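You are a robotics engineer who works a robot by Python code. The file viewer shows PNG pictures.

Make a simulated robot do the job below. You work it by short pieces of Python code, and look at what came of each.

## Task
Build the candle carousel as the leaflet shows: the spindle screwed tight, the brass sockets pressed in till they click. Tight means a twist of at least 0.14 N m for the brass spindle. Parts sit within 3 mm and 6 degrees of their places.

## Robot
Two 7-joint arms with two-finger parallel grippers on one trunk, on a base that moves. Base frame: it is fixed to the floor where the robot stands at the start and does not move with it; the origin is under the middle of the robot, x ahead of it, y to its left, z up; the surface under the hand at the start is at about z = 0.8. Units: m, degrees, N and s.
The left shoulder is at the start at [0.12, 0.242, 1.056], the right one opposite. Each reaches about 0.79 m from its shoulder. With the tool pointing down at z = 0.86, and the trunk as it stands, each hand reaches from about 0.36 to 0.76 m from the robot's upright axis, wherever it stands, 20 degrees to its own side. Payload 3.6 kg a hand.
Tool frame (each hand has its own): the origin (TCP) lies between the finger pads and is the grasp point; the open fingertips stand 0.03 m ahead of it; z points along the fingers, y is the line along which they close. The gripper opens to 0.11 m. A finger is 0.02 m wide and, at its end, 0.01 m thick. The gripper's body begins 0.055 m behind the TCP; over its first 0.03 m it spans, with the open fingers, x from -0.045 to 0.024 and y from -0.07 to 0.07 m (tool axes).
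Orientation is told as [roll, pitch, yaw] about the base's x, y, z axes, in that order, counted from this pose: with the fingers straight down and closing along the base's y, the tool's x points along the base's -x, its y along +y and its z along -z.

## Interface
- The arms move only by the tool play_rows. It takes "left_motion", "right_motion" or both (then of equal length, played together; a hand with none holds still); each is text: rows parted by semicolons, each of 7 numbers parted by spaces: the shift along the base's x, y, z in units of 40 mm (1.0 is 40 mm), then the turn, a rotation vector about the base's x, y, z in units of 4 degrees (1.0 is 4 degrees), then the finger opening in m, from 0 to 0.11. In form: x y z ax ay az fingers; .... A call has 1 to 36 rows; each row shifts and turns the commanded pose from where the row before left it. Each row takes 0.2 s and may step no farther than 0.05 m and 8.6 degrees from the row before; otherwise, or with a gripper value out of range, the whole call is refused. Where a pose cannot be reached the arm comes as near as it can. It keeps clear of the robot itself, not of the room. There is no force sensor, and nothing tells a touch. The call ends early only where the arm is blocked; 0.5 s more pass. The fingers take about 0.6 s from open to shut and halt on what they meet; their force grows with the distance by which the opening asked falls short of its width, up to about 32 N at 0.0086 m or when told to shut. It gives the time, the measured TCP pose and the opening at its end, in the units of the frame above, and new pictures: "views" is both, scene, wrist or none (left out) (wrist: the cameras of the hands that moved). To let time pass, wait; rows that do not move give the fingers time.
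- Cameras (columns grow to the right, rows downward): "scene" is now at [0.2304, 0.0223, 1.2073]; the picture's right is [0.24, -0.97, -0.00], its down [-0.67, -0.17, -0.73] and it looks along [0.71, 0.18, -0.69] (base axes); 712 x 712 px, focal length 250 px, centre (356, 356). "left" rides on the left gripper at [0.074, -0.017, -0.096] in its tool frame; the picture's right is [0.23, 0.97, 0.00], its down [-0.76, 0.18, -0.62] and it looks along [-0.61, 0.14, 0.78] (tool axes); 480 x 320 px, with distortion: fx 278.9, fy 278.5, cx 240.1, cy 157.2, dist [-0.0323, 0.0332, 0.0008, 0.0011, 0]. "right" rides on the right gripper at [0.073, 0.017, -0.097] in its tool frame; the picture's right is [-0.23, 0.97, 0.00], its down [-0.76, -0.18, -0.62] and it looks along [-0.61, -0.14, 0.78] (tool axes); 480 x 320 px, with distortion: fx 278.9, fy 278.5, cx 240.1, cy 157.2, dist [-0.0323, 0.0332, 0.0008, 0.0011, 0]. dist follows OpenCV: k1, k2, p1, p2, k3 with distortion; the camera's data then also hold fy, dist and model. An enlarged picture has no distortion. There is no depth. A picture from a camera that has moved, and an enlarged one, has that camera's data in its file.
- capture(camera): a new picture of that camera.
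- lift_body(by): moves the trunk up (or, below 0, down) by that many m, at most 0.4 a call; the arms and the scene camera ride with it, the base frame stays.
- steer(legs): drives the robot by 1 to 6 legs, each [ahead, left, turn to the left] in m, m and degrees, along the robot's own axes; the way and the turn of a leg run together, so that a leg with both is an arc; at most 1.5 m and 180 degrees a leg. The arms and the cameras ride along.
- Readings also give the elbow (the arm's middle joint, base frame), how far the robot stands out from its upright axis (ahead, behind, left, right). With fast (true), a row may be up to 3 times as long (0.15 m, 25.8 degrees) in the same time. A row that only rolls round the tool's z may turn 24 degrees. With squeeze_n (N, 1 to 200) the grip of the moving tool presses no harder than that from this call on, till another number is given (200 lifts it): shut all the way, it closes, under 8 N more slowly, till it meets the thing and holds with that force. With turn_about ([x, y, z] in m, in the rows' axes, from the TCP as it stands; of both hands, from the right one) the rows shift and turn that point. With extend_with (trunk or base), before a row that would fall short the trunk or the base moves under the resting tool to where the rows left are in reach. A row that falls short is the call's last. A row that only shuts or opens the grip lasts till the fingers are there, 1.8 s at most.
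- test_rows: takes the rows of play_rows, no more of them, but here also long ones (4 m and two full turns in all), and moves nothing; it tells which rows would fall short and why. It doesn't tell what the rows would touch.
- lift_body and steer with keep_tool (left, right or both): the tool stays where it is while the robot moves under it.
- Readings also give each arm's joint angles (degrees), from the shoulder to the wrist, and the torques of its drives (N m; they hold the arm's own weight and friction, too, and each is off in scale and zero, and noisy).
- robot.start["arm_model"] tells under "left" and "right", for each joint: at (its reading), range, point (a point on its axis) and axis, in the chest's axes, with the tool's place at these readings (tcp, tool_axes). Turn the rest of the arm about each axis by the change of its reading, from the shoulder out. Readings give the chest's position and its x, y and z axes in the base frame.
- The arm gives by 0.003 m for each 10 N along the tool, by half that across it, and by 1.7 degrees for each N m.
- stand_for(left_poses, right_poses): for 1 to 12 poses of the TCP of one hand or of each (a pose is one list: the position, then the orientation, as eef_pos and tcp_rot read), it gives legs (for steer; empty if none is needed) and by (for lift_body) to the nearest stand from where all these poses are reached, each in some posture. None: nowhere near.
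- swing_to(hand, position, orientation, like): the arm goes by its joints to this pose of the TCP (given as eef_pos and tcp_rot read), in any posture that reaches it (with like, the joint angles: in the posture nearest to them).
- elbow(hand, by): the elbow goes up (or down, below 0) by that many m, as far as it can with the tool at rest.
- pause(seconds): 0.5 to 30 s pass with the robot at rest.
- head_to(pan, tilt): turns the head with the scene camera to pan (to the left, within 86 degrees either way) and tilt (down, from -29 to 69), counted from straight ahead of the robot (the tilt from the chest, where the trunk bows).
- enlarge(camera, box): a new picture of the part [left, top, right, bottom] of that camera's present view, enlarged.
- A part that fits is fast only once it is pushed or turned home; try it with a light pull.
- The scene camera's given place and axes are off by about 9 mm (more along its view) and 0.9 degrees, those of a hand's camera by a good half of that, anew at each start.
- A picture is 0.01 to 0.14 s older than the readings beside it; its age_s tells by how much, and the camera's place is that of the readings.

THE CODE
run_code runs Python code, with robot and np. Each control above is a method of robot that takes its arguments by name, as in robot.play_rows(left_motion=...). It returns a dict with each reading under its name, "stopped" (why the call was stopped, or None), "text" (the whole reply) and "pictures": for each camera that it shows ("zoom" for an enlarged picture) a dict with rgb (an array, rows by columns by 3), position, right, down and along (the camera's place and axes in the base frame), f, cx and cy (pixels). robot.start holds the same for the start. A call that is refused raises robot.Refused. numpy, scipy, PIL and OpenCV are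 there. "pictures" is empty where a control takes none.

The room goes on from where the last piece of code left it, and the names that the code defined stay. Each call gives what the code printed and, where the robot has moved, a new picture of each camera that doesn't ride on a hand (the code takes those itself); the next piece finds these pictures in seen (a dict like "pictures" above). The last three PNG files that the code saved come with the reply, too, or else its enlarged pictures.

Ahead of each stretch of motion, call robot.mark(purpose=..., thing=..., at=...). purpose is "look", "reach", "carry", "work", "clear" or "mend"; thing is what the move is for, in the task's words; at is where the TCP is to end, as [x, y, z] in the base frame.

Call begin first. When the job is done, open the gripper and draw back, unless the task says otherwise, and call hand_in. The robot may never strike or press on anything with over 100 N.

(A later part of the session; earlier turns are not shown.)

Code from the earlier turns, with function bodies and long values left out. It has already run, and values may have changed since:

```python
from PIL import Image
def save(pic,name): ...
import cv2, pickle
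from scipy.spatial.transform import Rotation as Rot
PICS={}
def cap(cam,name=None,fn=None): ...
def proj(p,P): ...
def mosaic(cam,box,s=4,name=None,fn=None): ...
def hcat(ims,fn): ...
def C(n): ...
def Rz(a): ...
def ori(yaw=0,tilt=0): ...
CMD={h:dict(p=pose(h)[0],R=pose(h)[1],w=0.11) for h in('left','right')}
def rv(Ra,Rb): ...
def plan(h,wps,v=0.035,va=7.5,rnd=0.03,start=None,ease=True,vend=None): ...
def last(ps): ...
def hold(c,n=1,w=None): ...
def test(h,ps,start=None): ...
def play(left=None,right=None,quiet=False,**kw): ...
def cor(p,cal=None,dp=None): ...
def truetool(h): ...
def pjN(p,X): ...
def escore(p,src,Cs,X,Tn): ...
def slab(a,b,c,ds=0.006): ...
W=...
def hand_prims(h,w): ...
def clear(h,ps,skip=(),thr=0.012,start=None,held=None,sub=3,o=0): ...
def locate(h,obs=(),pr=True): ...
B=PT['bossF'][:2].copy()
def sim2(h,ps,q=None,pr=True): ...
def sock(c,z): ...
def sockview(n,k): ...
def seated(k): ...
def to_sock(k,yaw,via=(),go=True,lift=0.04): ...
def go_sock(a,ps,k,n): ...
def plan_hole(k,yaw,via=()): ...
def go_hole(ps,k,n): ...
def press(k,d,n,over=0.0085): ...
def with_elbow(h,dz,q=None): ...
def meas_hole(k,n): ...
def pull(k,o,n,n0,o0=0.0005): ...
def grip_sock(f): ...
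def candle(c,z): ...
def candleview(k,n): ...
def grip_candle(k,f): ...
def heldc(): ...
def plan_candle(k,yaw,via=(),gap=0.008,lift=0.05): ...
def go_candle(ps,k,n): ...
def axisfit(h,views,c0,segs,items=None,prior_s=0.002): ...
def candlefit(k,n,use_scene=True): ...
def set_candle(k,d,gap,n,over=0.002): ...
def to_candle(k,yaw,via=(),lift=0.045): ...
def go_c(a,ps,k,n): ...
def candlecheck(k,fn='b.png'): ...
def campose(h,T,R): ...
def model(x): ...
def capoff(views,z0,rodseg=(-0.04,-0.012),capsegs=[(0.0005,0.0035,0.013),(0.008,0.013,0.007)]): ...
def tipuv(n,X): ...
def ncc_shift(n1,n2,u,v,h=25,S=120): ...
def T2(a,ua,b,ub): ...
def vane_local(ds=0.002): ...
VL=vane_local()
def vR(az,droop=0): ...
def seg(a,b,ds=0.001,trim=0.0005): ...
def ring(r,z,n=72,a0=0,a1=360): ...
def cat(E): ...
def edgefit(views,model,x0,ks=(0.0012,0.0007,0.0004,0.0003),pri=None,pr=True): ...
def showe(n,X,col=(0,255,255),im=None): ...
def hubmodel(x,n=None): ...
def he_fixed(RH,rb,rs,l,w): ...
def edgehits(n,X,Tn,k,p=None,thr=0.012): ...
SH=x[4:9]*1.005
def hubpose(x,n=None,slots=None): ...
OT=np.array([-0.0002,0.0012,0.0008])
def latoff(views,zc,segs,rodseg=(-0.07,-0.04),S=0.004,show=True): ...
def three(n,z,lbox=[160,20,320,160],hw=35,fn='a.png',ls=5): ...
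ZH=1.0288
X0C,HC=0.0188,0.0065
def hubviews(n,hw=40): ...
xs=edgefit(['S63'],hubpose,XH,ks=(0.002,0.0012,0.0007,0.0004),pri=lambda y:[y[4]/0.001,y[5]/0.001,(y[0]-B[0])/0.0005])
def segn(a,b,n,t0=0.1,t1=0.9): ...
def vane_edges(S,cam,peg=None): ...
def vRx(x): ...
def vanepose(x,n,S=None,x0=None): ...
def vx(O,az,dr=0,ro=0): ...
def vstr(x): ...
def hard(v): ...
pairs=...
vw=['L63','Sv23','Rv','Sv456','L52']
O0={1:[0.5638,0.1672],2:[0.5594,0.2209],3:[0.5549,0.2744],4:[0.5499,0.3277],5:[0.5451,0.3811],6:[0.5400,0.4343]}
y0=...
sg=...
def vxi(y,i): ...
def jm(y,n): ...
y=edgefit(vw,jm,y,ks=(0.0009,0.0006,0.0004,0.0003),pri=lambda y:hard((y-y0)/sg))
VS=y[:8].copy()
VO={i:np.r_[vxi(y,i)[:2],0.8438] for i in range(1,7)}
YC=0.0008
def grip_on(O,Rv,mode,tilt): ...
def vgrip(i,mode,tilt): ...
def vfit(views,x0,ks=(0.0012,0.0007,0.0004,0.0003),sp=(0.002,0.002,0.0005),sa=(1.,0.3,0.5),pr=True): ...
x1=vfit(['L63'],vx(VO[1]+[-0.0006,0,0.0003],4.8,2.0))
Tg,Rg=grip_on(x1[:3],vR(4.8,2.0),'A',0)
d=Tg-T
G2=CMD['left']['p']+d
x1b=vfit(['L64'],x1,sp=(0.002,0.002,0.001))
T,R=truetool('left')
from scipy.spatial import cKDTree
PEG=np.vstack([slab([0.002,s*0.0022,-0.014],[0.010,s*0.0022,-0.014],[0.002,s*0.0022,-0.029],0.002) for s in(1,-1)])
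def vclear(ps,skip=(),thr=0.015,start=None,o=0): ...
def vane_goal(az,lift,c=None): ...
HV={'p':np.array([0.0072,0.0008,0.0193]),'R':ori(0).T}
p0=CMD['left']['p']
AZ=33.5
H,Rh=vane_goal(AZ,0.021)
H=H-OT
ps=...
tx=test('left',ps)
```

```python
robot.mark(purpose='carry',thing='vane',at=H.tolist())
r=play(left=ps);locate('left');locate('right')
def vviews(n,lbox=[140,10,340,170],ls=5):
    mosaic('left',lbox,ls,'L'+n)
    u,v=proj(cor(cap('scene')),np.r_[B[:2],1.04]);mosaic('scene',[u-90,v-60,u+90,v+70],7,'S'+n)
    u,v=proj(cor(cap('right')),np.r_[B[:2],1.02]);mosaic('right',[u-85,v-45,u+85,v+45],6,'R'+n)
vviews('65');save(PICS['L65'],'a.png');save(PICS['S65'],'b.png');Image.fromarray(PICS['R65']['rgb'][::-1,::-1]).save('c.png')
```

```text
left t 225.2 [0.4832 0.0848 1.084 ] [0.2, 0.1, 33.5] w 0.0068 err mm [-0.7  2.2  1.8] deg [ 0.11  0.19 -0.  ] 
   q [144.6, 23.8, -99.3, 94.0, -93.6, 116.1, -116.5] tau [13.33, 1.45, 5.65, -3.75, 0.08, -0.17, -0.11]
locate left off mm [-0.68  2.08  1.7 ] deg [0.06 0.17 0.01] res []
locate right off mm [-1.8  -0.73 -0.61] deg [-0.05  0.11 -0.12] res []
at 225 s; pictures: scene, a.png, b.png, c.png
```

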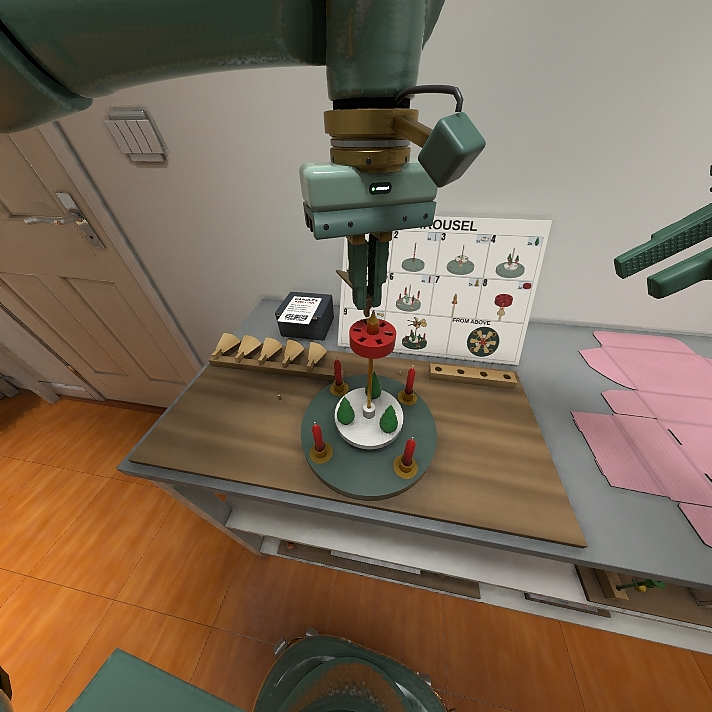

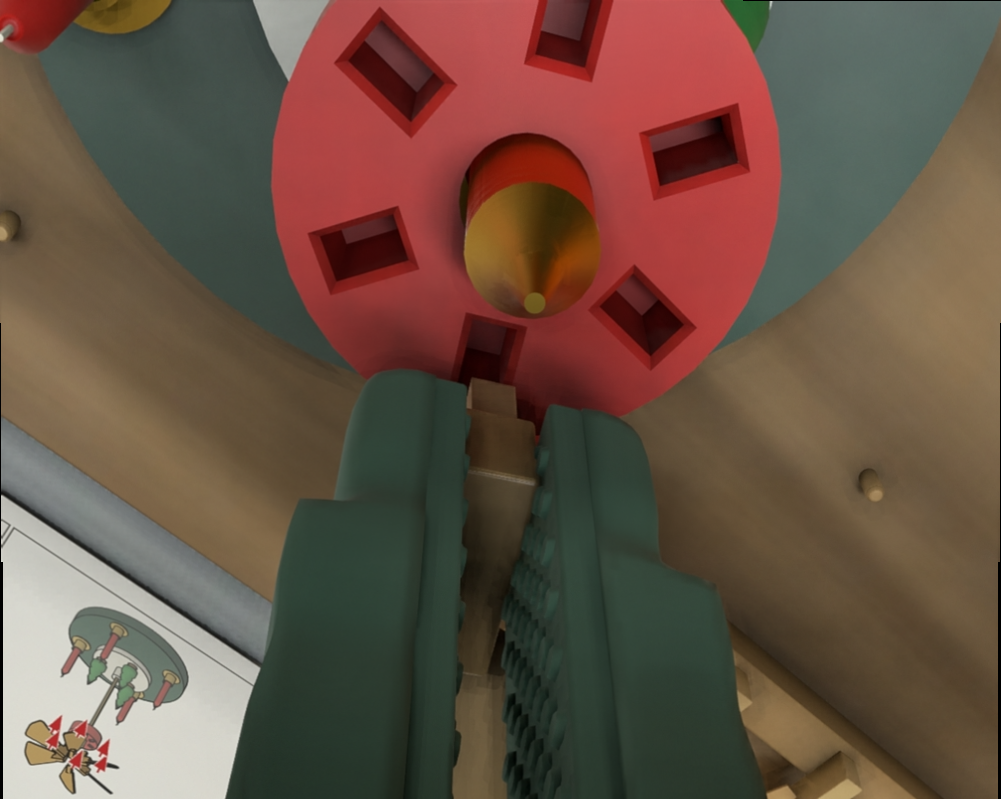

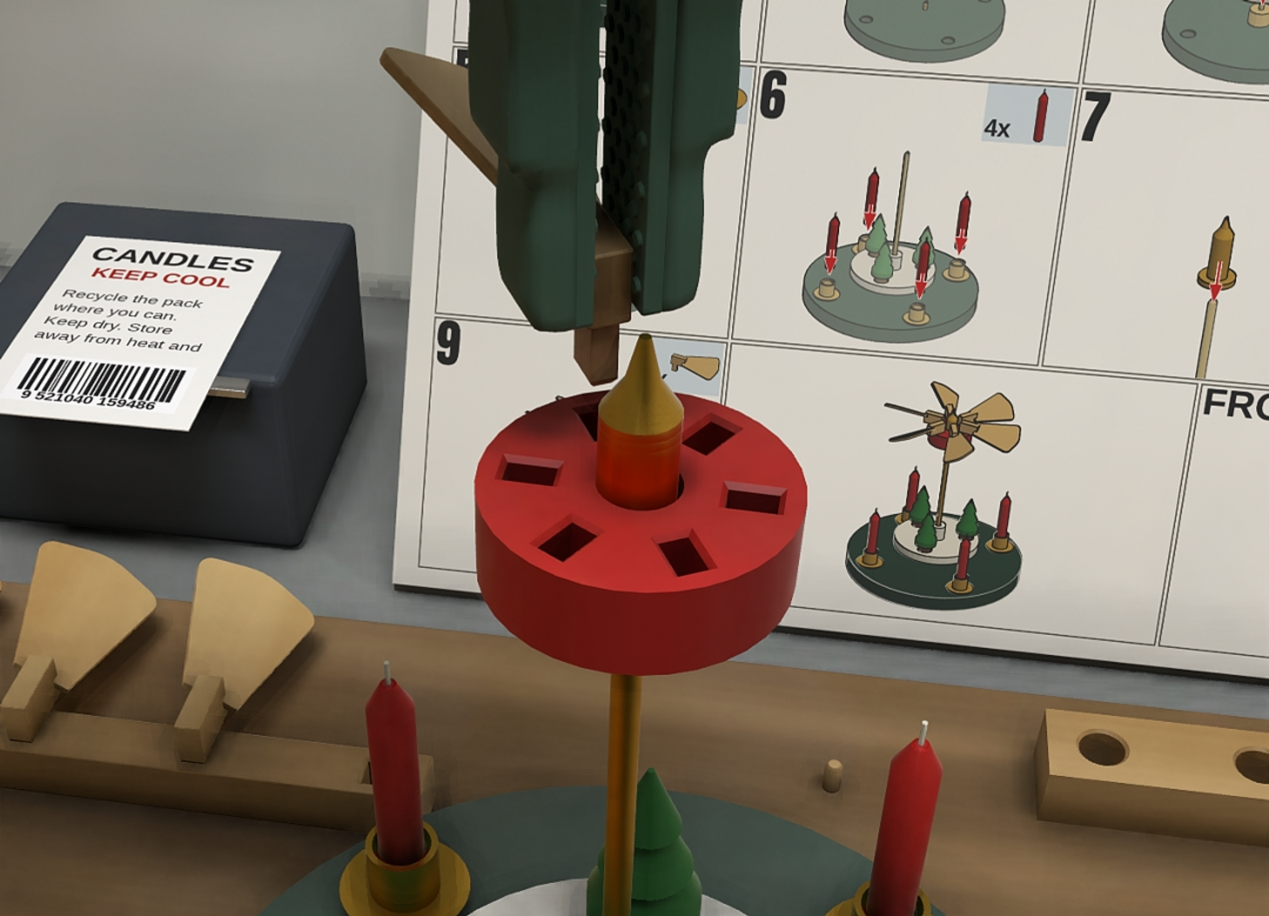

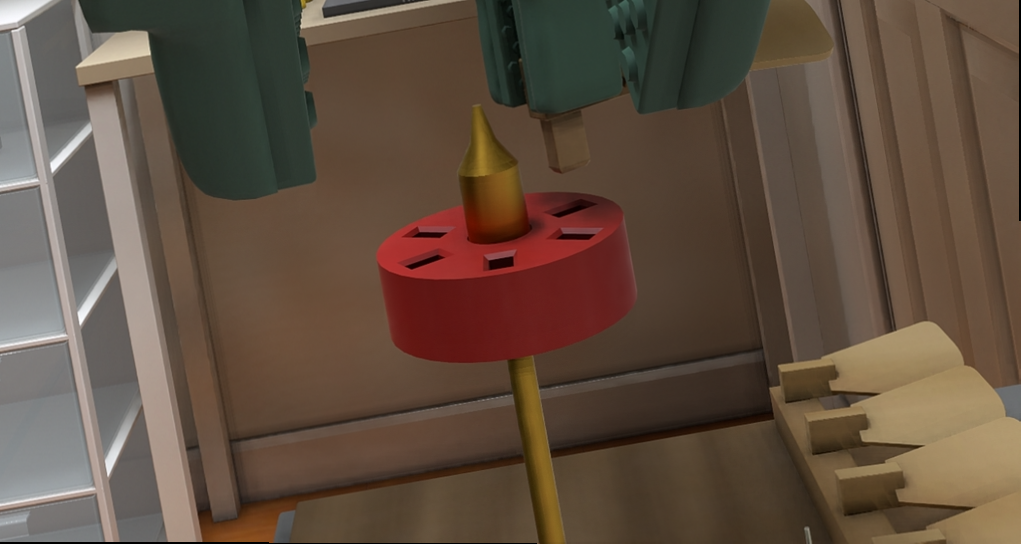

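```python
def raybox(o,X,lo,hi):
    d=X-o;d=np.where(abs(d)<1e-12,1e-12,d);a=(np.array(lo)-o)/d;b=(np.array(hi)-o)/d
    t0=np.minimum(a,b).max(1);t1=np.maximum(a,b).min(1);L=np.linalg.norm(d,axis=1)
    return (t0<t1)&(t1>0)&(t0<1-0.0008/L)
PLACED={}
def occl(n,X,Tt=None,w=None,skipv=(),caps=True):
    o=C(n)['position'];hid=np.zeros(len(X),bool)
    if Tt is not None:
        T,R=Tt;Y=(X-T)@R;oo=R.T@(o-T)
        for nm,a,b in hand_prims('left',w)[0]: hid|=raybox(oo,Y,np.array(a)+[0,YC,0],np.array(b)+[0,YC,0])
    if caps:
        s=np.linspace(0,1,200)[None,:,None];Q=X[:,None]+(o-X)[:,None]/np.linalg.norm(o-X,axis=1)[:,None,None]*(0.001+0.07*s)
        r=np.linalg.norm(Q[...,:2]-B[:2],axis=-1);z=Q[...,2]-ZH
        hid|=((z>0)&(z<0.028)&(r<np.interp(z,[0,0.012,0.019,0.028],[0.0076,0.0076,0.004,0.002]))).any(1)
        hid|=((z<-0.0012)&(z>-0.019)&(r<0.027)).any(1)
    for k,x in PLACED.items():
        if k in skipv: continue
        R=vRx(x);Y=(X-x[:3])@R;oo=R.T@(o-x[:3]);hid|=raybox(oo,Y,[0,-0.0043,-0.014],[0.0238,0.0043,0.0003])
        Rb=Rot.from_euler('x',29.5,degrees=True).as_matrix();Y2=(Y-[0,0,-0.0052])@Rb;o2=Rb.T@(oo-[0,0,-0.0052])
        t=o2[2]/(o2[2]-Y2[:,2]);Q=o2+t[:,None]*(Y2-o2);hid|=(t>0)&(t<0.995)&(Q[:,0]>0.019)&(Q[:,0]<0.081)&(abs(Q[:,1])<0.010+(Q[:,0]-0.0195)*0.24)
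    return hid
def hubfit(n,x0,Tt=None,w=0.008,sp=(0.002,0.002,0.002),sa=(5,2,2),ks=(0.002,0.0012,0.0007,0.0004),pr=True,extra=None):
    x0=np.array(x0);X0=hubpose(x0)[0];keep=~occl(n,X0,Tt,w);keep[120:156]=False
    if extra is not None: keep&=~extra(X0)
    def m(y,nn=None): X,Tn=hubpose(y);return X[keep],Tn[keep]
    s=np.r_[sp,np.radians(sa)*0.02]
    x=edgefit([n],m,x0,ks=ks,pri=lambda y:hard((y-x0)/s),pr=False)
    q,nr,ok,sc,gm=edgehits(n,*m(x),0.0003);e=abs(((pjN(C(n),m(x)[0])-q)*nr).sum(1))/sc
    if pr: print('hub',n,'d mm',((x[:3]-np.r_[B[:2],ZH])*1000).round(2),'az,tilt',np.degrees(x[3:]/0.02).round(2),'pts',keep.sum(),'good',round(float(np.mean(ok&(e<0.00015))),2))
    return x,m(x)[0]
Tt=truetool('left')
XH=xs.copy()
hS,eS=hubfit('S65',XH,Tt,sp=(0.0004,0.0004,0.0003));hL,eL=hubfit('L65',XH,Tt);hR,eR=hubfit('R65',XH,Tt,sp=(0.001,0.0007,0.001),sa=(1,0.5,0.5))
PS=np.array([0.006,0.004,0.0023,0.012])
def peg_edges(P,cam):
    xp,l,w,Lp=P;E=[];z0=-0.0139;z1=z0-Lp+0.001
    fx={-1:cam[0]<xp-l,1:cam[0]>xp+l};fy={-1:cam[1]<-w,1:cam[1]>w}
    for a in(-1,1):
        for b in(-1,1):
            if fx[a] or fy[b]: E.append(segn([xp+a*l,b*w,z0],[xp+a*l,b*w,z1],12,0.15,0.95))
        if fx[a]: E.append(segn([xp+a*l,-w,z1],[xp+a*l,w,z1],6))
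        if fy[a]: E.append(segn([xp-l,a*w,z1],[xp+l,a*w,z1],9))
    return cat(E) if E else (np.zeros((0,3)),np.zeros((0,3)))
def heldmodel(x,n,x0,P=None):
    cam=vRx(x0).T@(C(n)['position']-x0[:3]);X,Tn=cat([vane_edges(VS,cam),peg_edges(PS if P is None else P,cam)]);R=vRx(x);return X@R.T+x[:3],Tn@R.T
T,R=Tt;O=T+R@HV['p'];DV={'L65':hL[:3]-hS[:3],'S65':np.zeros(3),'R65':hR[:3]-hS[:3]};DV['R65'][1]=0
xv0=vx(O-DV['L65'],AZ);print(vstr(xv0))
def selfhid(n,X,x):
    R=vRx(x);return raybox(R.T@(C(n)['position']-x[:3]),(X-x[:3])@R,[0.0002,-0.0038,-0.0137],[0.0234,0.0038,-0.0002])
keep={n:~(occl(n,heldmodel(xv0,n,xv0)[0]+DV[n],(T-DV['L65']+DV[n],R),0.0075)|selfhid(n,heldmodel(xv0,n,xv0)[0],xv0)) for n in DV}
def m(y,n): X,Tn=heldmodel(y[:6],n,xv0,y[6:]);return X[keep[n]]+DV[n],Tn[keep[n]]
y0=np.r_[xv0,PS];sg=np.r_[0.001,0.001,0.001,np.radians([0.3,1,0.3])*0.02,0.001,0.0005,0.0005,0.002]
y=edgefit(list(DV),m,y0,ks=(0.0012,0.0008,0.0005,0.0003),pri=lambda y:hard((y-y0)/sg));print(vstr(y),y[6:]*1000)
def crop(im,n,X,hw,s=2):
    u,v=proj(C(n),X).astype(int);c=im[max(0,v-hw):v+hw,max(0,u-hw):u+hw];return cv2.resize(c,None,fx=s,fy=s,interpolation=cv2.INTER_CUBIC)
Xc=y[:3]-[0,0,0.025]
hcat([crop(showe(n,m(y,n)[0],im=showe(n,e,(255,255,0))),n,Xc,hw,s) for n,e,hw,s in(('L65',eL,160,2),('S65',eS,160,2),('R65',eR,110,3))],'a.png')
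```

```text
hub S65 d mm [ 0.38 -0.84 -0.6 ] az,tilt [33.42  0.72  0.03] pts 262 good 0.84
hub L65 d mm [-1.52 -0.15 -0.1 ] az,tilt [33.33  0.85 -0.06] pts 268 good 0.79
hub R65 d mm [-0.05 -0.8  -0.8 ] az,tilt [33.56  0.71 -0.12] pts 249 good 0.88
O [0.4786 0.0807 1.0641] az/droop/roll [33.5  0.   0. ]
Traceback (most recent call last):
  File "code163", line 53, in <module>
    y=edgefit(list(DV),m,y0,ks=(0.0012,0.0008,0.0005,0.0003),pri=lambda y:hard((y-y0)/sg));print(vstr(y),y[6:]*1000)
  File "code150", line 36, in edgefit
    s=least_squares(res,x,x_scale=0.001,loss='cauchy',f_scale=1.0);x=s.x
  File "code150", line 33, in res
    q,nr,ok,sc,gm=Hh[n];r.append((((pjN(Ps[n],model(y,n)[0])-q)*nr).sum(1)/sc/0.0001)[ok])
                                              ~~~~~^^^^^
  File "code163", line 51, in m
    def m(y,n): X,Tn=heldmodel(y[:6],n,xv0,y[6:]);return X[keep[n]]+DV[n],Tn[keep[n]]
                                                         ~^^^^^^^^^
IndexError: boolean index did not match indexed array along axis 0; size of axis is 191 but size of corresponding boolean axis is 212
at 225 s; pictures: none, as the robot has not moved
```

```python
def peg_edges(P,cam):
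    xp,l,w,Lp=P;E=[];z0=-0.0139;z1=z0-Lp+0.001
    fx={-1:cam[0]<0.002,1:cam[0]>0.010};fy={-1:cam[1]<-0.0023,1:cam[1]>0.0023}
    for a in(-1,1):
        for b in(-1,1):
            if fx[a] or fy[b]: E.append(segn([xp+a*l,b*w,z0],[xp+a*l,b*w,z1],12,0.15,0.95))
        if fx[a]: E.append(segn([xp+a*l,-w,z1],[xp+a*l,w,z1],6))
        if fy[a]: E.append(segn([xp-l,a*w,z1],[xp+l,a*w,z1],9))
    return cat(E) if E else (np.zeros((0,3)),np.zeros((0,3)))
y=edgefit(list(DV),m,y0,ks=(0.0012,0.0008,0.0005,0.0003),pri=lambda y:hard((y-y0)/sg));print(vstr(y),y[6:]*1000)
def crop(im,n,X,hw,s=2):
    u,v=proj(C(n),X).astype(int);c=im[max(0,v-hw):v+hw,max(0,u-hw):u+hw];return cv2.resize(c,None,fx=s,fy=s,interpolation=cv2.INTER_CUBIC)
Xc=y[:3]-[0,0,0.025]
hcat([crop(showe(n,m(y,n)[0],im=showe(n,e,(255,255,0))),n,Xc,hw,s) for n,e,hw,s in(('L65',eL,160,2),('S65',eS,160,2),('R65',eR,110,3))],'a.png')
```

```text
edgefit n 863 inl 0.91
O [0.4788 0.0815 1.0642] az/droop/roll [33.48  0.61 -1.1 ] [ 6.447   4.1802  2.5052 12.8242]
[(640, 640, 3), (640, 640, 3), (660, 660, 3)]
at 225 s; pictures: a.png
```

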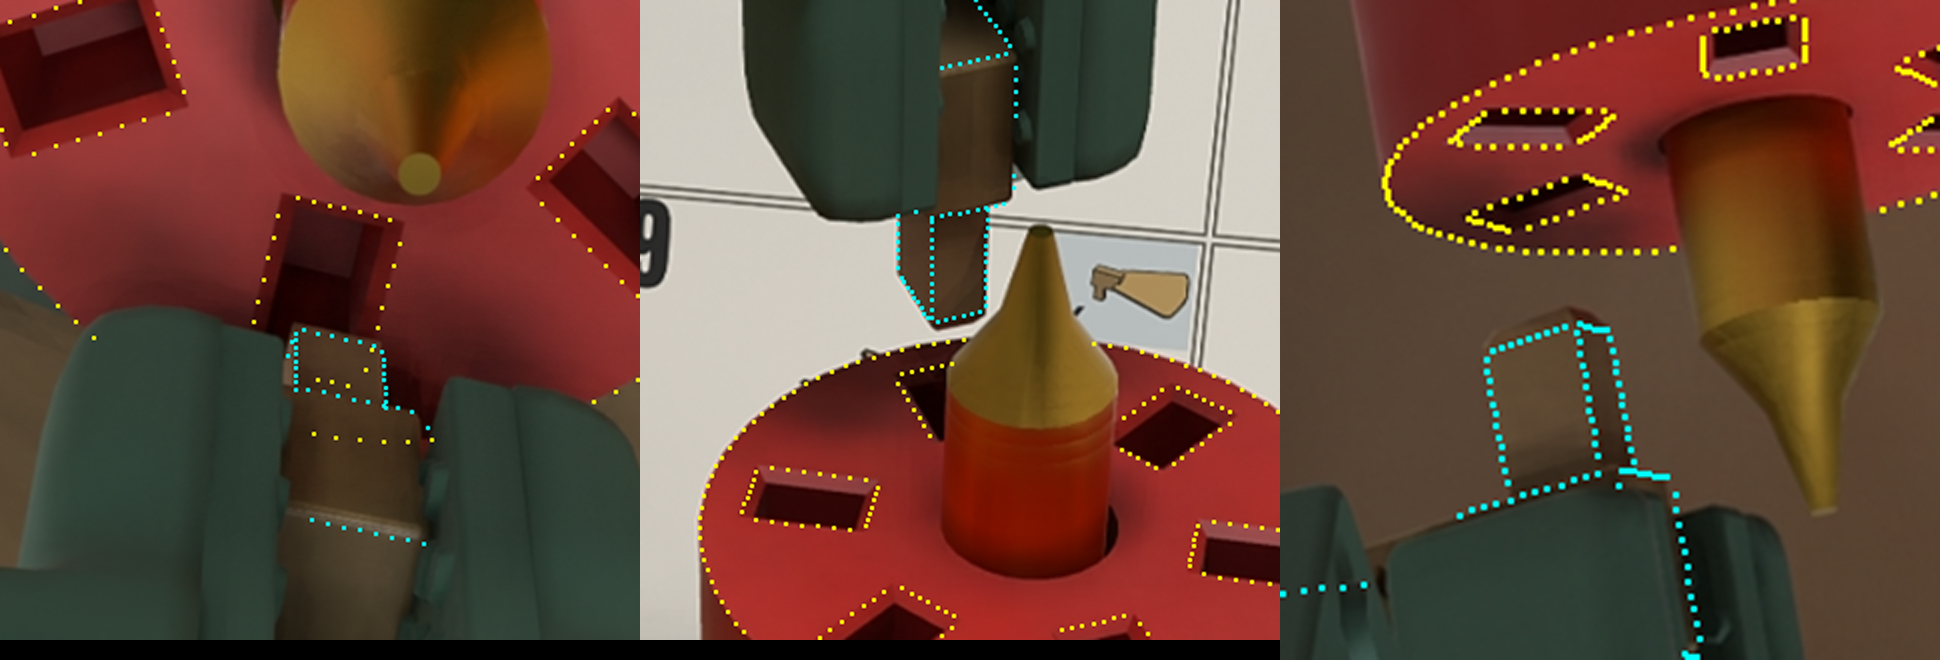

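```python
PS=np.array([0.0064,0.0041,0.0025,0.0130])
def hubR(x): return Rot.from_rotvec([x[4]/0.02,x[5]/0.02,0]).as_matrix()@Rz(np.degrees(x[3]/0.02))
def slotof(xh,az):
    k=int(round((az-np.degrees(xh[3]/0.02))/60));Rs=hubR(xh)@Rz(60*k);return xh[:3]+Rs@[SH[2],0,0],Rs
def pegoff(xv,xh,az):
    S_,Rs=slotof(xh,az);Rv=vRx(xv);Pb=xv[:3]+Rv@[PS[0],0,-0.0139-PS[3]];d=Pb-S_
    print('peg end - slot mm: base',(d*1000).round(2),'slot frame',(Rs.T@d*1000).round(2),'turn (slot frame) deg',np.degrees(Rs.T@rv(Rs,Rv)).round(2));return d
d=pegoff(y,hS,AZ)
HV['p']=R.T@(y[:3]+DV['L65']-T);print(HV['p']*1000)
p0=CMD['left']['p'];p1=p0-[d[0],d[1],0]
ps=plan('left',[(p1-[0,0,d[2]-0.003],None,None),(p1-[0,0,d[2]+0.005],None,None)],v=0.004,rnd=0.001)
robot.mark(purpose='carry',thing='vane',at=(p1-[0,0,d[2]+0.013]).tolist())
r=play(left=ps);locate('left');locate('right');vviews('66')
def measure(n,xh0,az,views='LSR',w=0.0075,show=True,sv=(0.0008,0.0008,0.0008),sav=(0.3,1,0.5),hsa=(5,2,2)):
    Tt=truetool('left');T,R=Tt;N={k:k+n for k in views};E={};Hh={}
    Hh['S'],E['S']=hubfit('S'+n,xh0,Tt,w,sp=(0.0006,0.0006,0.0003),sa=hsa);hS=Hh['S'];DV={'S':np.zeros(3)}
    if 'L' in views: Hh['L'],E['L']=hubfit('L'+n,hS+np.r_[DL,0,0,0],Tt,w,sa=(1,0.5,0.5));DV['L']=Hh['L'][:3]-hS[:3]
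    if 'R' in views: Hh['R'],E['R']=hubfit('R'+n,hS,Tt,w,sp=(0.001,0.0005,0.001),sa=(1,0.5,0.5));DV['R']=Hh['R'][:3]-hS[:3]
    dl=DV.get('L',DL);Rv=R@HV['R'];e=Rot.from_matrix(Rv).as_euler('yxz');xv0=np.r_[T+R@HV['p']-dl,e[2]*0.02,e[0]*0.02,e[1]*0.02]
    keep={}
    for k in views:
        X=heldmodel(xv0,N[k],xv0)[0];keep[N[k]]=~(occl(N[k],X+DV[k],(T-dl+DV[k],R),w)|selfhid(N[k],X,xv0)|((X[:,2]<hS[2]+0.0005)&(np.linalg.norm(X[:,:2]-B[:2],axis=1)<0.027)))
    def m(y,nn): X,Tn=heldmodel(y,nn,xv0);return X[keep[nn]]+DV[nn[0]],Tn[keep[nn]]
    sg=np.r_[sv,np.radians(sav)*0.02]
    y=edgefit(list(N.values()),m,xv0,ks=(0.0009,0.0006,0.0004,0.0003),pri=lambda y:hard((y-xv0)/sg),pr=False)
    print('vane',vstr(y),'shift from prior mm',((y-xv0)[:3]*1000).round(2),'pts',{k:int(v.sum()) for k,v in keep.items()},'dl',(dl*1000).round(2))
    d=pegoff(y,hS,az)
    if show:
        Xc=y[:3]+vRx(y)@[0.006,0,-0.02];hcat([crop(showe(N[k],m(y,N[k])[0],im=showe(N[k],E[k],(255,255,0))),N[k],Xc,hw,s) for k,hw,s in(('L',160,2),('S',160,2),('R',110,3)) if k in views],'a.png')
    return d,y,hS,dl
DL=DV['L65']
d,yv,hS,dl=measure('66',hS,AZ)
```

```text
peg end - slot mm: base [1.58 1.5  8.95] slot frame [2.2  0.48 8.93] turn (slot frame) deg [-1.72  0.98  0.05]
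[ 6.6015  1.3386 19.1803]
left t 226.7 [0.4821 0.081  1.0693] [0.1, 0.3, 33.3] w 0.0068 err mm [-0.2 -0.1  1.1] deg [-0.08  0.31 -0.2 ] 
   q [142.9, 24.2, -99.1, 96.0, -94.0, 114.2, -114.1] tau [13.65, 1.17, 5.88, -3.29, 0.0, -0.19, -0.01]
locate left off mm [-0.84 -0.37  1.  ] deg [-0.06  0.25 -0.12] res []
locate right off mm [-1.89 -0.87 -0.55] deg [-0.04  0.1  -0.12] res []
hub S66 d mm [ 0.48 -0.91 -0.7 ] az,tilt [32.01 -0.29  1.05] pts 241 good 0.83
hub L66 d mm [-1.98 -2.16 -0.49] az,tilt [31.86 -0.3   1.19] pts 248 good 0.89
hub R66 d mm [-0.19 -0.84 -0.82] az,tilt [32.04 -0.27  1.05] pts 248 good 0.81
vane O [0.4775 0.0795 1.0499] az/droop/roll [33.68  0.58 -0.23] shift from prior mm [-0.08 -0.   -0.02] pts {'L66': 25, 'S66': 39, 'R66': 87} dl [-2.47 -1.26  0.21]
peg end - slot mm: base [-0.28  0.29 -4.84] slot frame [ 0.    0.36 -4.84] turn (slot frame) deg [-0.57 -0.46  1.67]
[(640, 640, 3), (640, 640, 3), (660, 660, 3)]
at 227 s; pictures: scene, a.png
```

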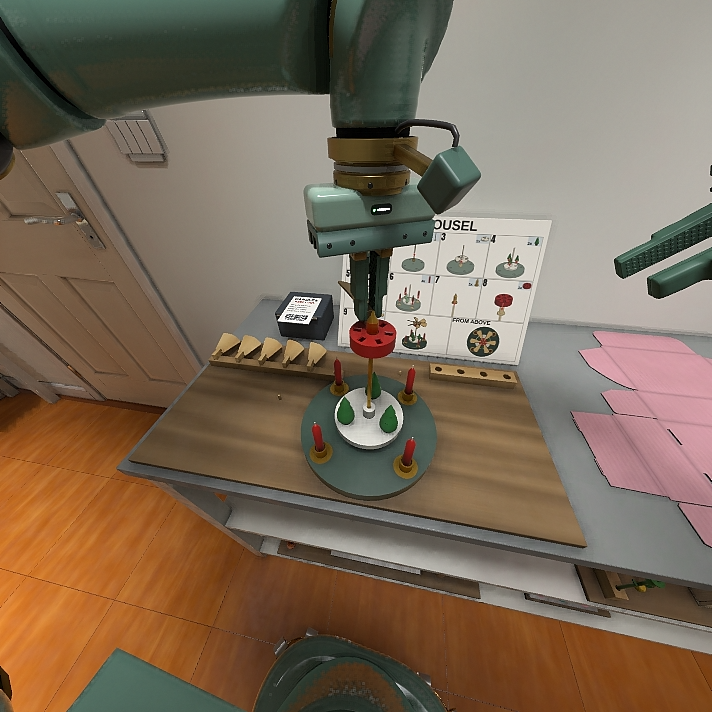

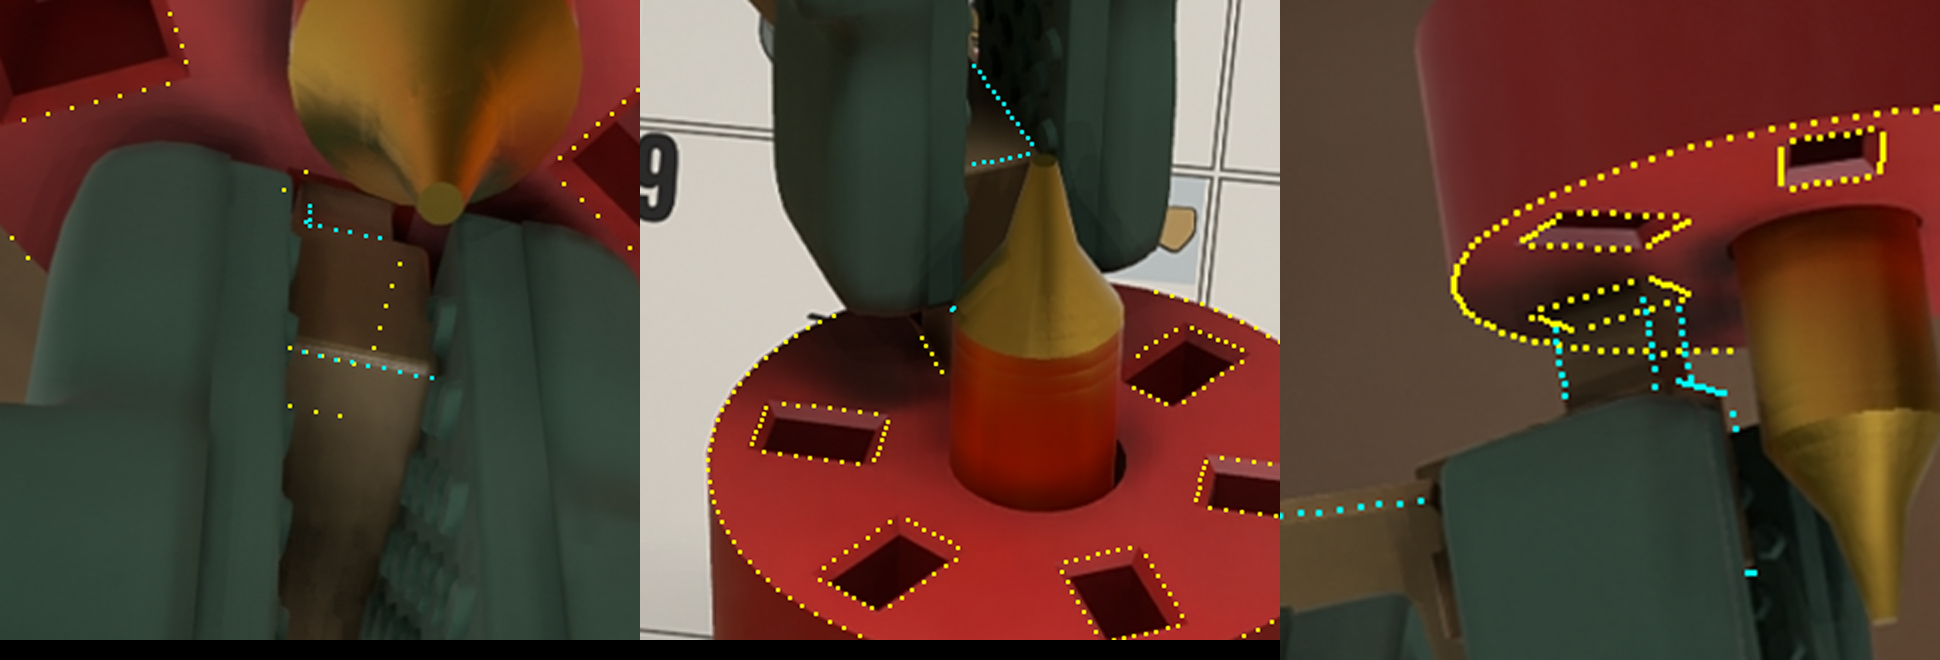

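```python
p1=CMD['left']['p']-[0,0,0.013+d[2]+0.0002]
ps=plan('left',[(p1,None,None)],v=0.004)
robot.mark(purpose='carry',thing='vane',at=p1.tolist())
r=play(left=ps);locate('left');locate('right');vviews('67');DL=dl
d,yv,hS,dl=measure('67',hS,AZ)
Image.fromarray(PICS['R67']['rgb'][::-1,::-1]).save('c.png')
```

```text
left t 227.7 [0.4827 0.0839 1.0623] [0.1, 0.3, 33.6] w 0.0068 err mm [0.4 2.8 2.4] deg [-0.08  0.31  0.1 ] 
   q [142.0, 24.5, -99.1, 97.0, -94.3, 113.1, -113.1] tau [12.24, 0.16, 4.77, -3.25, -0.18, -0.38, -0.08]
locate left off mm [0.08 1.49 1.57] deg [-0.09  0.21  0.05] res []
locate right off mm [-2.   -0.81 -0.33] deg [-0.04  0.06 -0.16] res []
hub S67 d mm [ 0.41 -0.75 -0.65] az,tilt [33.15 -0.18  1.33] pts 235 good 0.82
hub L67 d mm [-0.86 -0.8  -0.53] az,tilt [33.12 -0.32  1.54] pts 245 good 0.86
hub R67 d mm [ 0.   -0.35 -0.86] az,tilt [33.23 -0.23  1.35] pts 219 good 0.79
vane O [0.4777 0.0798 1.0419] az/droop/roll [33.87  0.47 -0.5 ] shift from prior mm [ 0.35 -0.31 -0.32] pts {'L67': 15, 'S67': 30, 'R67': 56} dl [-1.27 -0.05  0.12]
peg end - slot mm: base [  0.27   0.07 -12.82] slot frame [  0.54  -0.22 -12.81] turn (slot frame) deg [-1.09 -0.74  0.71]
[(640, 640, 3), (640, 640, 3), (660, 660, 3)]
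at 228 s; pictures: scene, a.png, c.png
```

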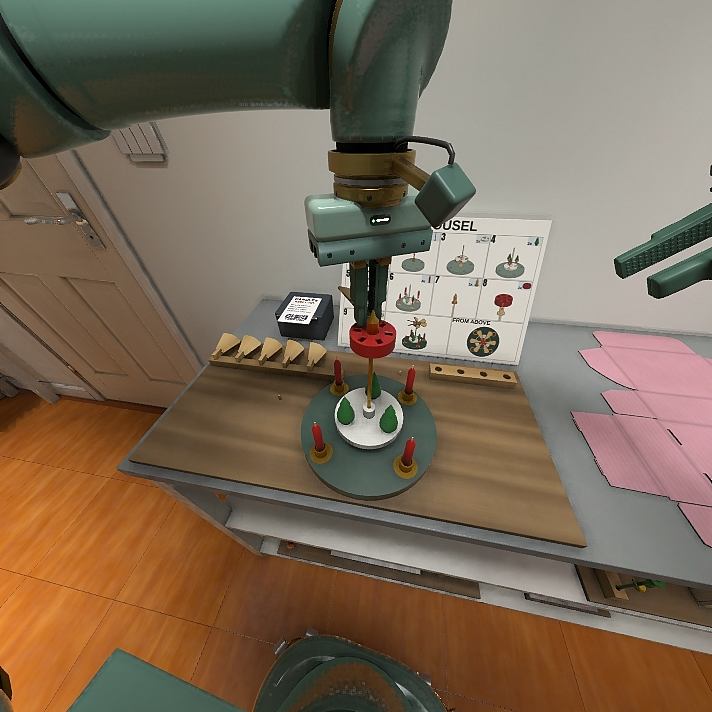

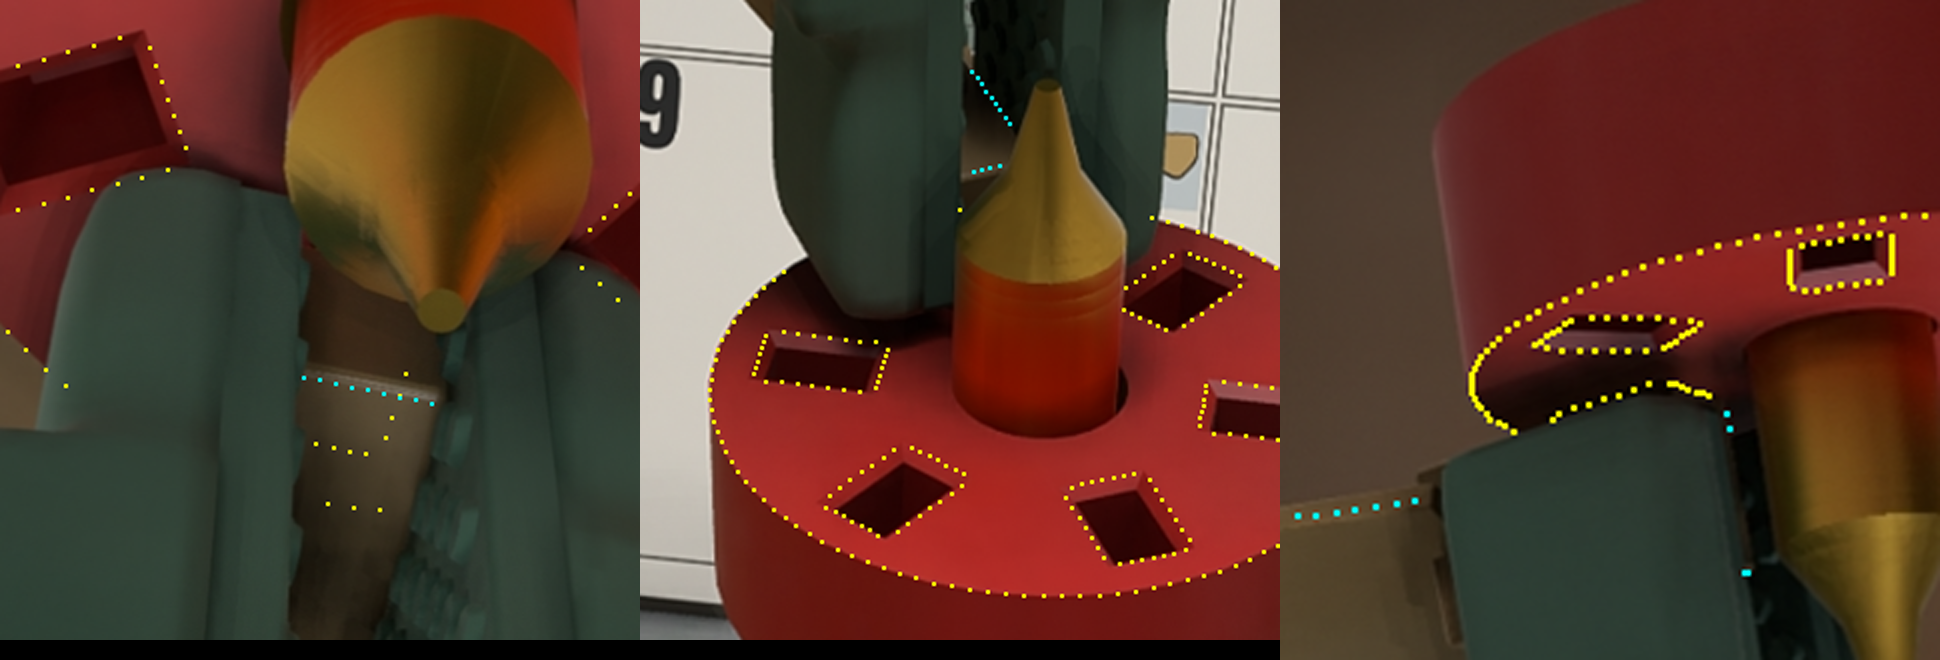

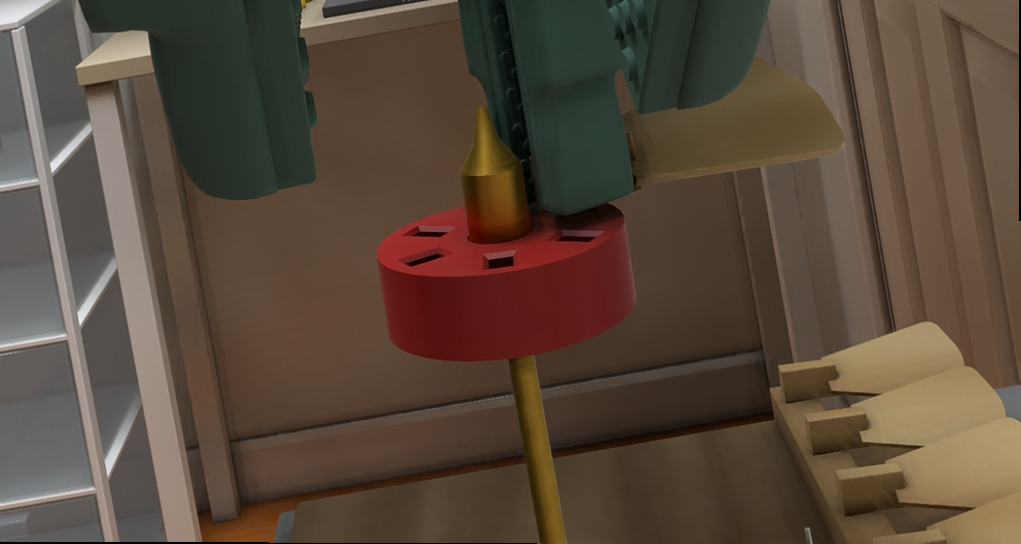

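```python
PLACED[1]=yv.copy();W['p1']=yv[:3]+VL@vRx(yv).T
cL=CMD['left'];s0=dict(p=cL['p'],R=cL['R'],w=0.015)
up=plan('left',[(cL['p']+[0,0,0.034],None,None)],start=s0,v=0.02)
OV=np.array([-0.0005,0,0.0006])
Tg,Rg=vgrip(2,'A',0);G=Tg-OV
pl=plan('left',[(np.r_[0.555,0.215,1.09],ori(12),0.02),(G+[0,0,0.10],Rg,None),(G+[0,0,0.018],None,None)],start=last(up),rnd=0.04,v=0.035)
clear('left',up+pl,start=s0,thr=0.02,o=OT*0.5);sim2('left',up+pl);tx=test('left',hold(s0)+up+pl);print(tx)
if 'every row' in tx:
    robot.mark(purpose='clear',thing='vane',at=up[-1][0].tolist())
    r=play(left=hold(s0)+up,quiet=True)
    robot.mark(purpose='reach',thing='vane',at=G.tolist())
    r=play(left=pl);locate('left');locate('right')
    vviews('68')
    hS,eS=hubfit('S68',hS,None,sp=(0.0006,0.0006,0.0003))
    x2=vfit(['L68'],vx(VO[2],4.8,2.0))
    Image.fromarray(showe('L68',vanepose(x2,'L68')[0])).save('a.png');save(PICS['S68'],'b.png');Image.fromarray(PICS['R68']['rgb'][::-1,::-1]).save('c.png')
```

```text
clearance left 16 rows: {'rod-tip': (np.float64(6.9), 0), 'cap-tip': (np.float64(2.8), 0), 'cap-fing': (np.float64(8.1), 0), 'hub-tip': (np.float64(3.8), 0), 'p1-tip': (np.float64(2.5), 0), 'p1-fing': (np.float64(16.0), 0), 'v2-tip': (np.float64(8.8), 15)}
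pred q [ 124.   40. -113.   94. -104.   95. -154.] min margin 9 elbow [0.37 0.42 1.12] arm clearance {'p1': 48}
every row is in reach
left t 232.3 [0.568  0.2232 0.8797] [0.1, 2.2, 5.0] w 0.02 err mm [ 0.9  3.  -1.2] deg [0.08 0.21 0.2 ] 
   q [123.7, 39.8, -112.1, 93.4, -104.4, 95.9, -154.6] tau [15.84, -0.34, 6.45, -1.2, 0.06, -0.19, -0.1]
locate left off mm [-0.08  1.85 -0.96] deg [0.05 0.25 0.16] res []
locate right off mm [-1.8  -0.8  -0.42] deg [-0.04  0.07 -0.16] res []
hub S68 d mm [ 0.27 -0.72 -0.57] az,tilt [32.97 -0.24  1.54] pts 243 good 0.89
edgefit n 486 inl 0.96
O [0.5575 0.2201 0.8447] az/droop/roll [4.73 1.57 1.89]
at 232 s; pictures: scene, a.png, b.png, c.png
```

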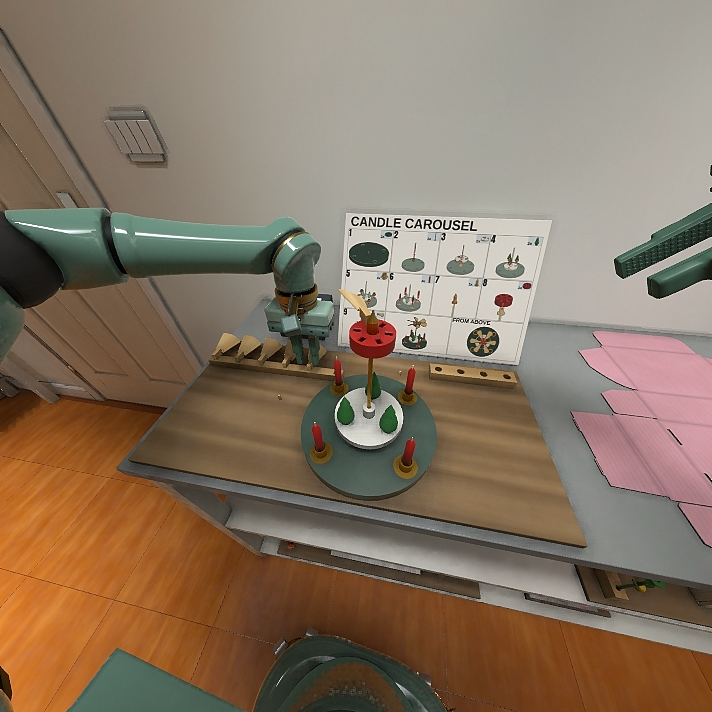

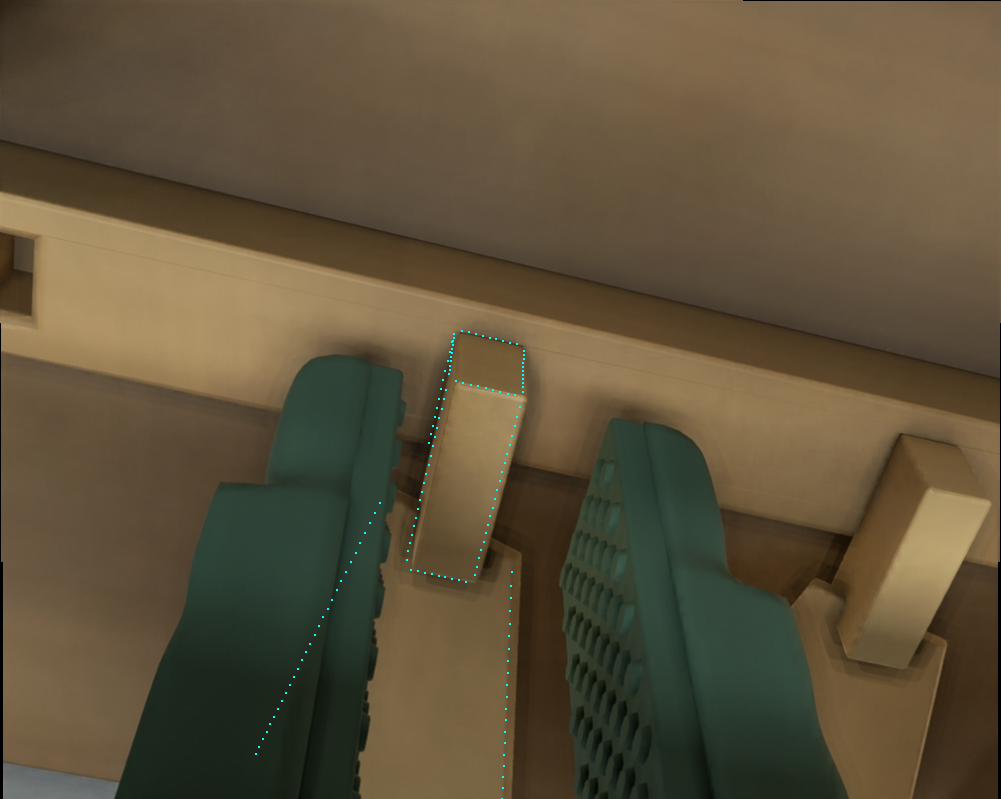

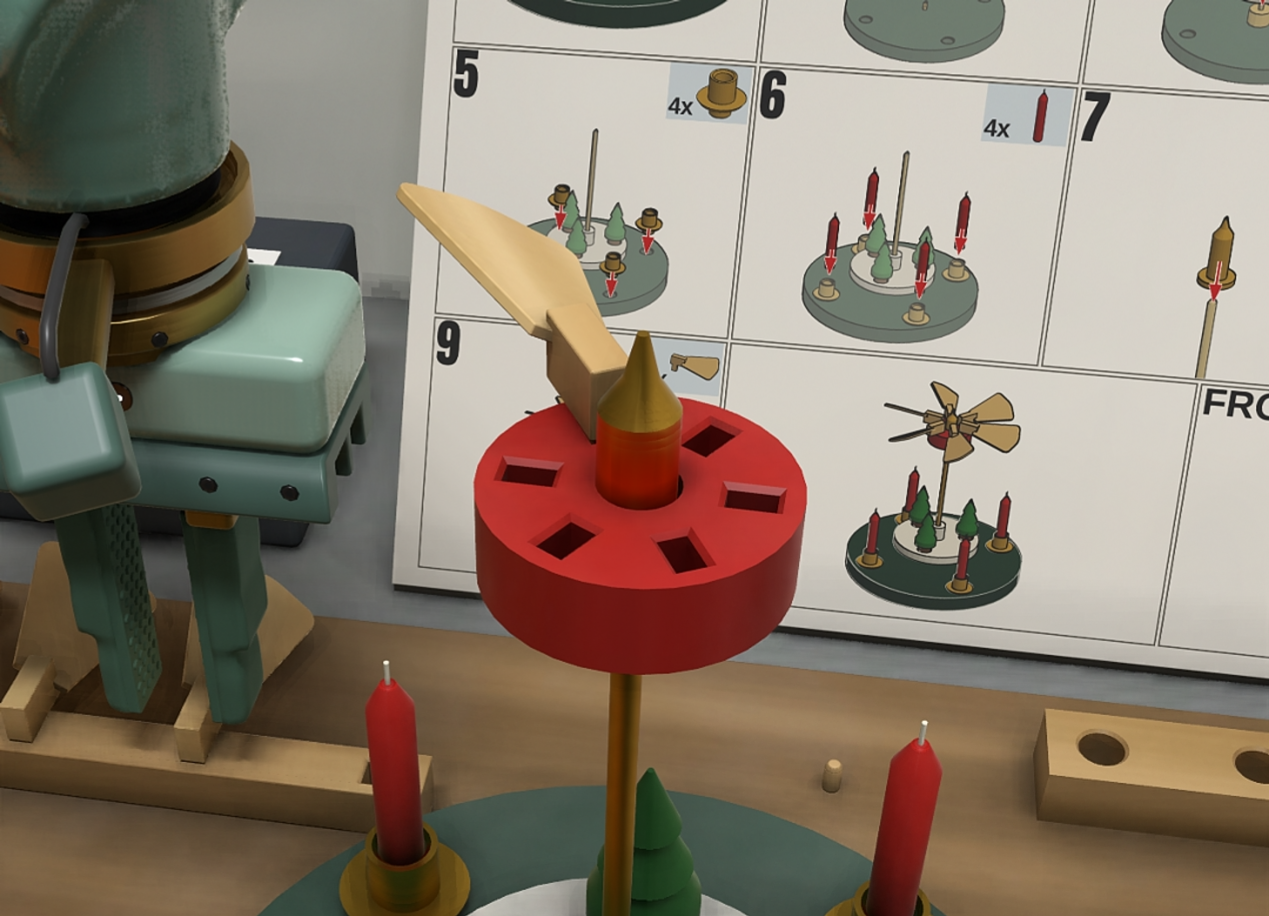

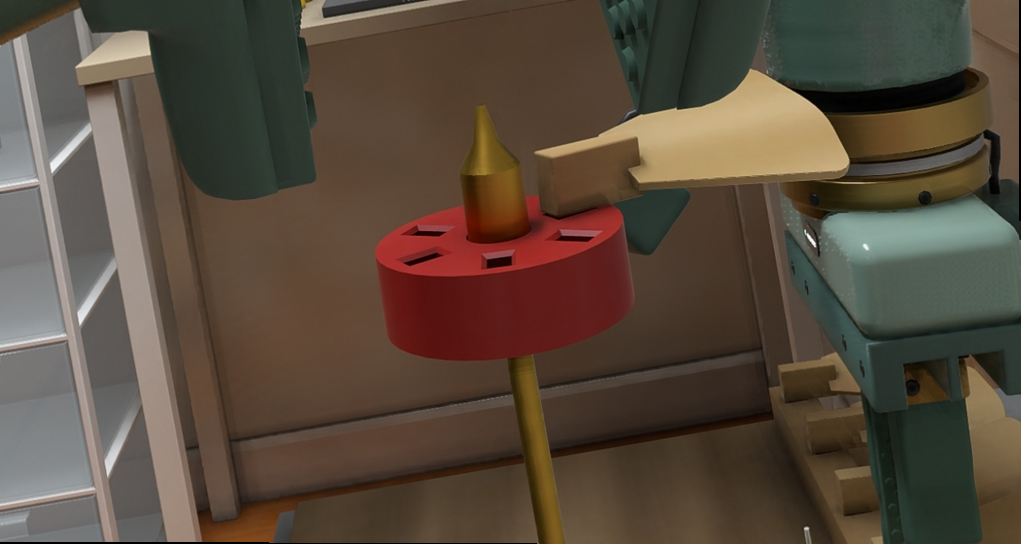

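```python
def vfit2(n,x0,Tt=None,w=0.02,S=0.003,sp=(0.002,0.002,0.0006),sa=(1.,0.3,0.5),pr=True):
    x0=np.array(x0);X,Tn=vanepose(x0,n,None,x0);keep=~(occl(n,X,Tt,w,caps=False)|selfhid(n,X,x0))
    d=np.arange(-S,S+1e-9,0.0001);D=np.array([[a,b,0] for a in d for b in d]);sc=escore(C(n),PICS[n],x0[:3]+D,X[keep]-x0[:3],Tn[keep]);x1=x0.copy();x1[:3]+=D[sc.argmax()]
    X,Tn=vanepose(x1,n,None,x0);keep=~(occl(n,X,Tt,w,caps=False)|selfhid(n,X,x1))
    def m(y,nn=None): X,Tn=vanepose(y,n,None,x0);return X[keep],Tn[keep]
    s=np.r_[sp,np.radians(sa)*0.02]
    x=edgefit([n],m,x1,ks=(0.0005,0.0003,0.0003),pri=lambda y:hard((y-x1)/s),pr=False)
    if pr: print(n,vstr(x),'shift',((x-x0)[:3]*1000).round(2),'peak',round(sc.max()/np.median(sc),2))
    return x,m(x)[0]
Tt=truetool('left')
x2,e=vfit2('L68',vx(VO[2],4.8,2.0),Tt)
im=showe('L68',e)
x3,e=vfit2('L68',vx(VO[3],4.8,2.0),Tt);Image.fromarray(showe('L68',e,im=im)).save('a.png')
xp,e=vfit2('S68',PLACED[1]+np.r_[0,0,0,0,np.radians(2)*0.02,0],None,S=0.001,sp=(0.0005,0.0005,0.0005),sa=(2,2,2));Image.fromarray(showe('S68',e)).save('b.png');pegoff(xp,hS,33)
```

```text
L68 O [0.5577 0.2209 0.8442] az/droop/roll [5.46 1.4  0.51] shift [-0.68  0.61  0.35] peak 2.6
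L68 O [0.5531 0.2746 0.8441] az/droop/roll [4.56 1.5  0.46] shift [-0.67  0.67  0.31] peak 3.37
S68 O [0.4779 0.0808 1.0422] az/droop/roll [34.44  1.58 -2.39] shift [0.23 1.03 0.32] peak 1.52
peg end - slot mm: base [  0.64   0.14 -12.61] slot frame [  0.93  -0.37 -12.59] turn (slot frame) deg [-3.06  0.14  1.4 ]
at 232 s; pictures: a.png, b.png
```

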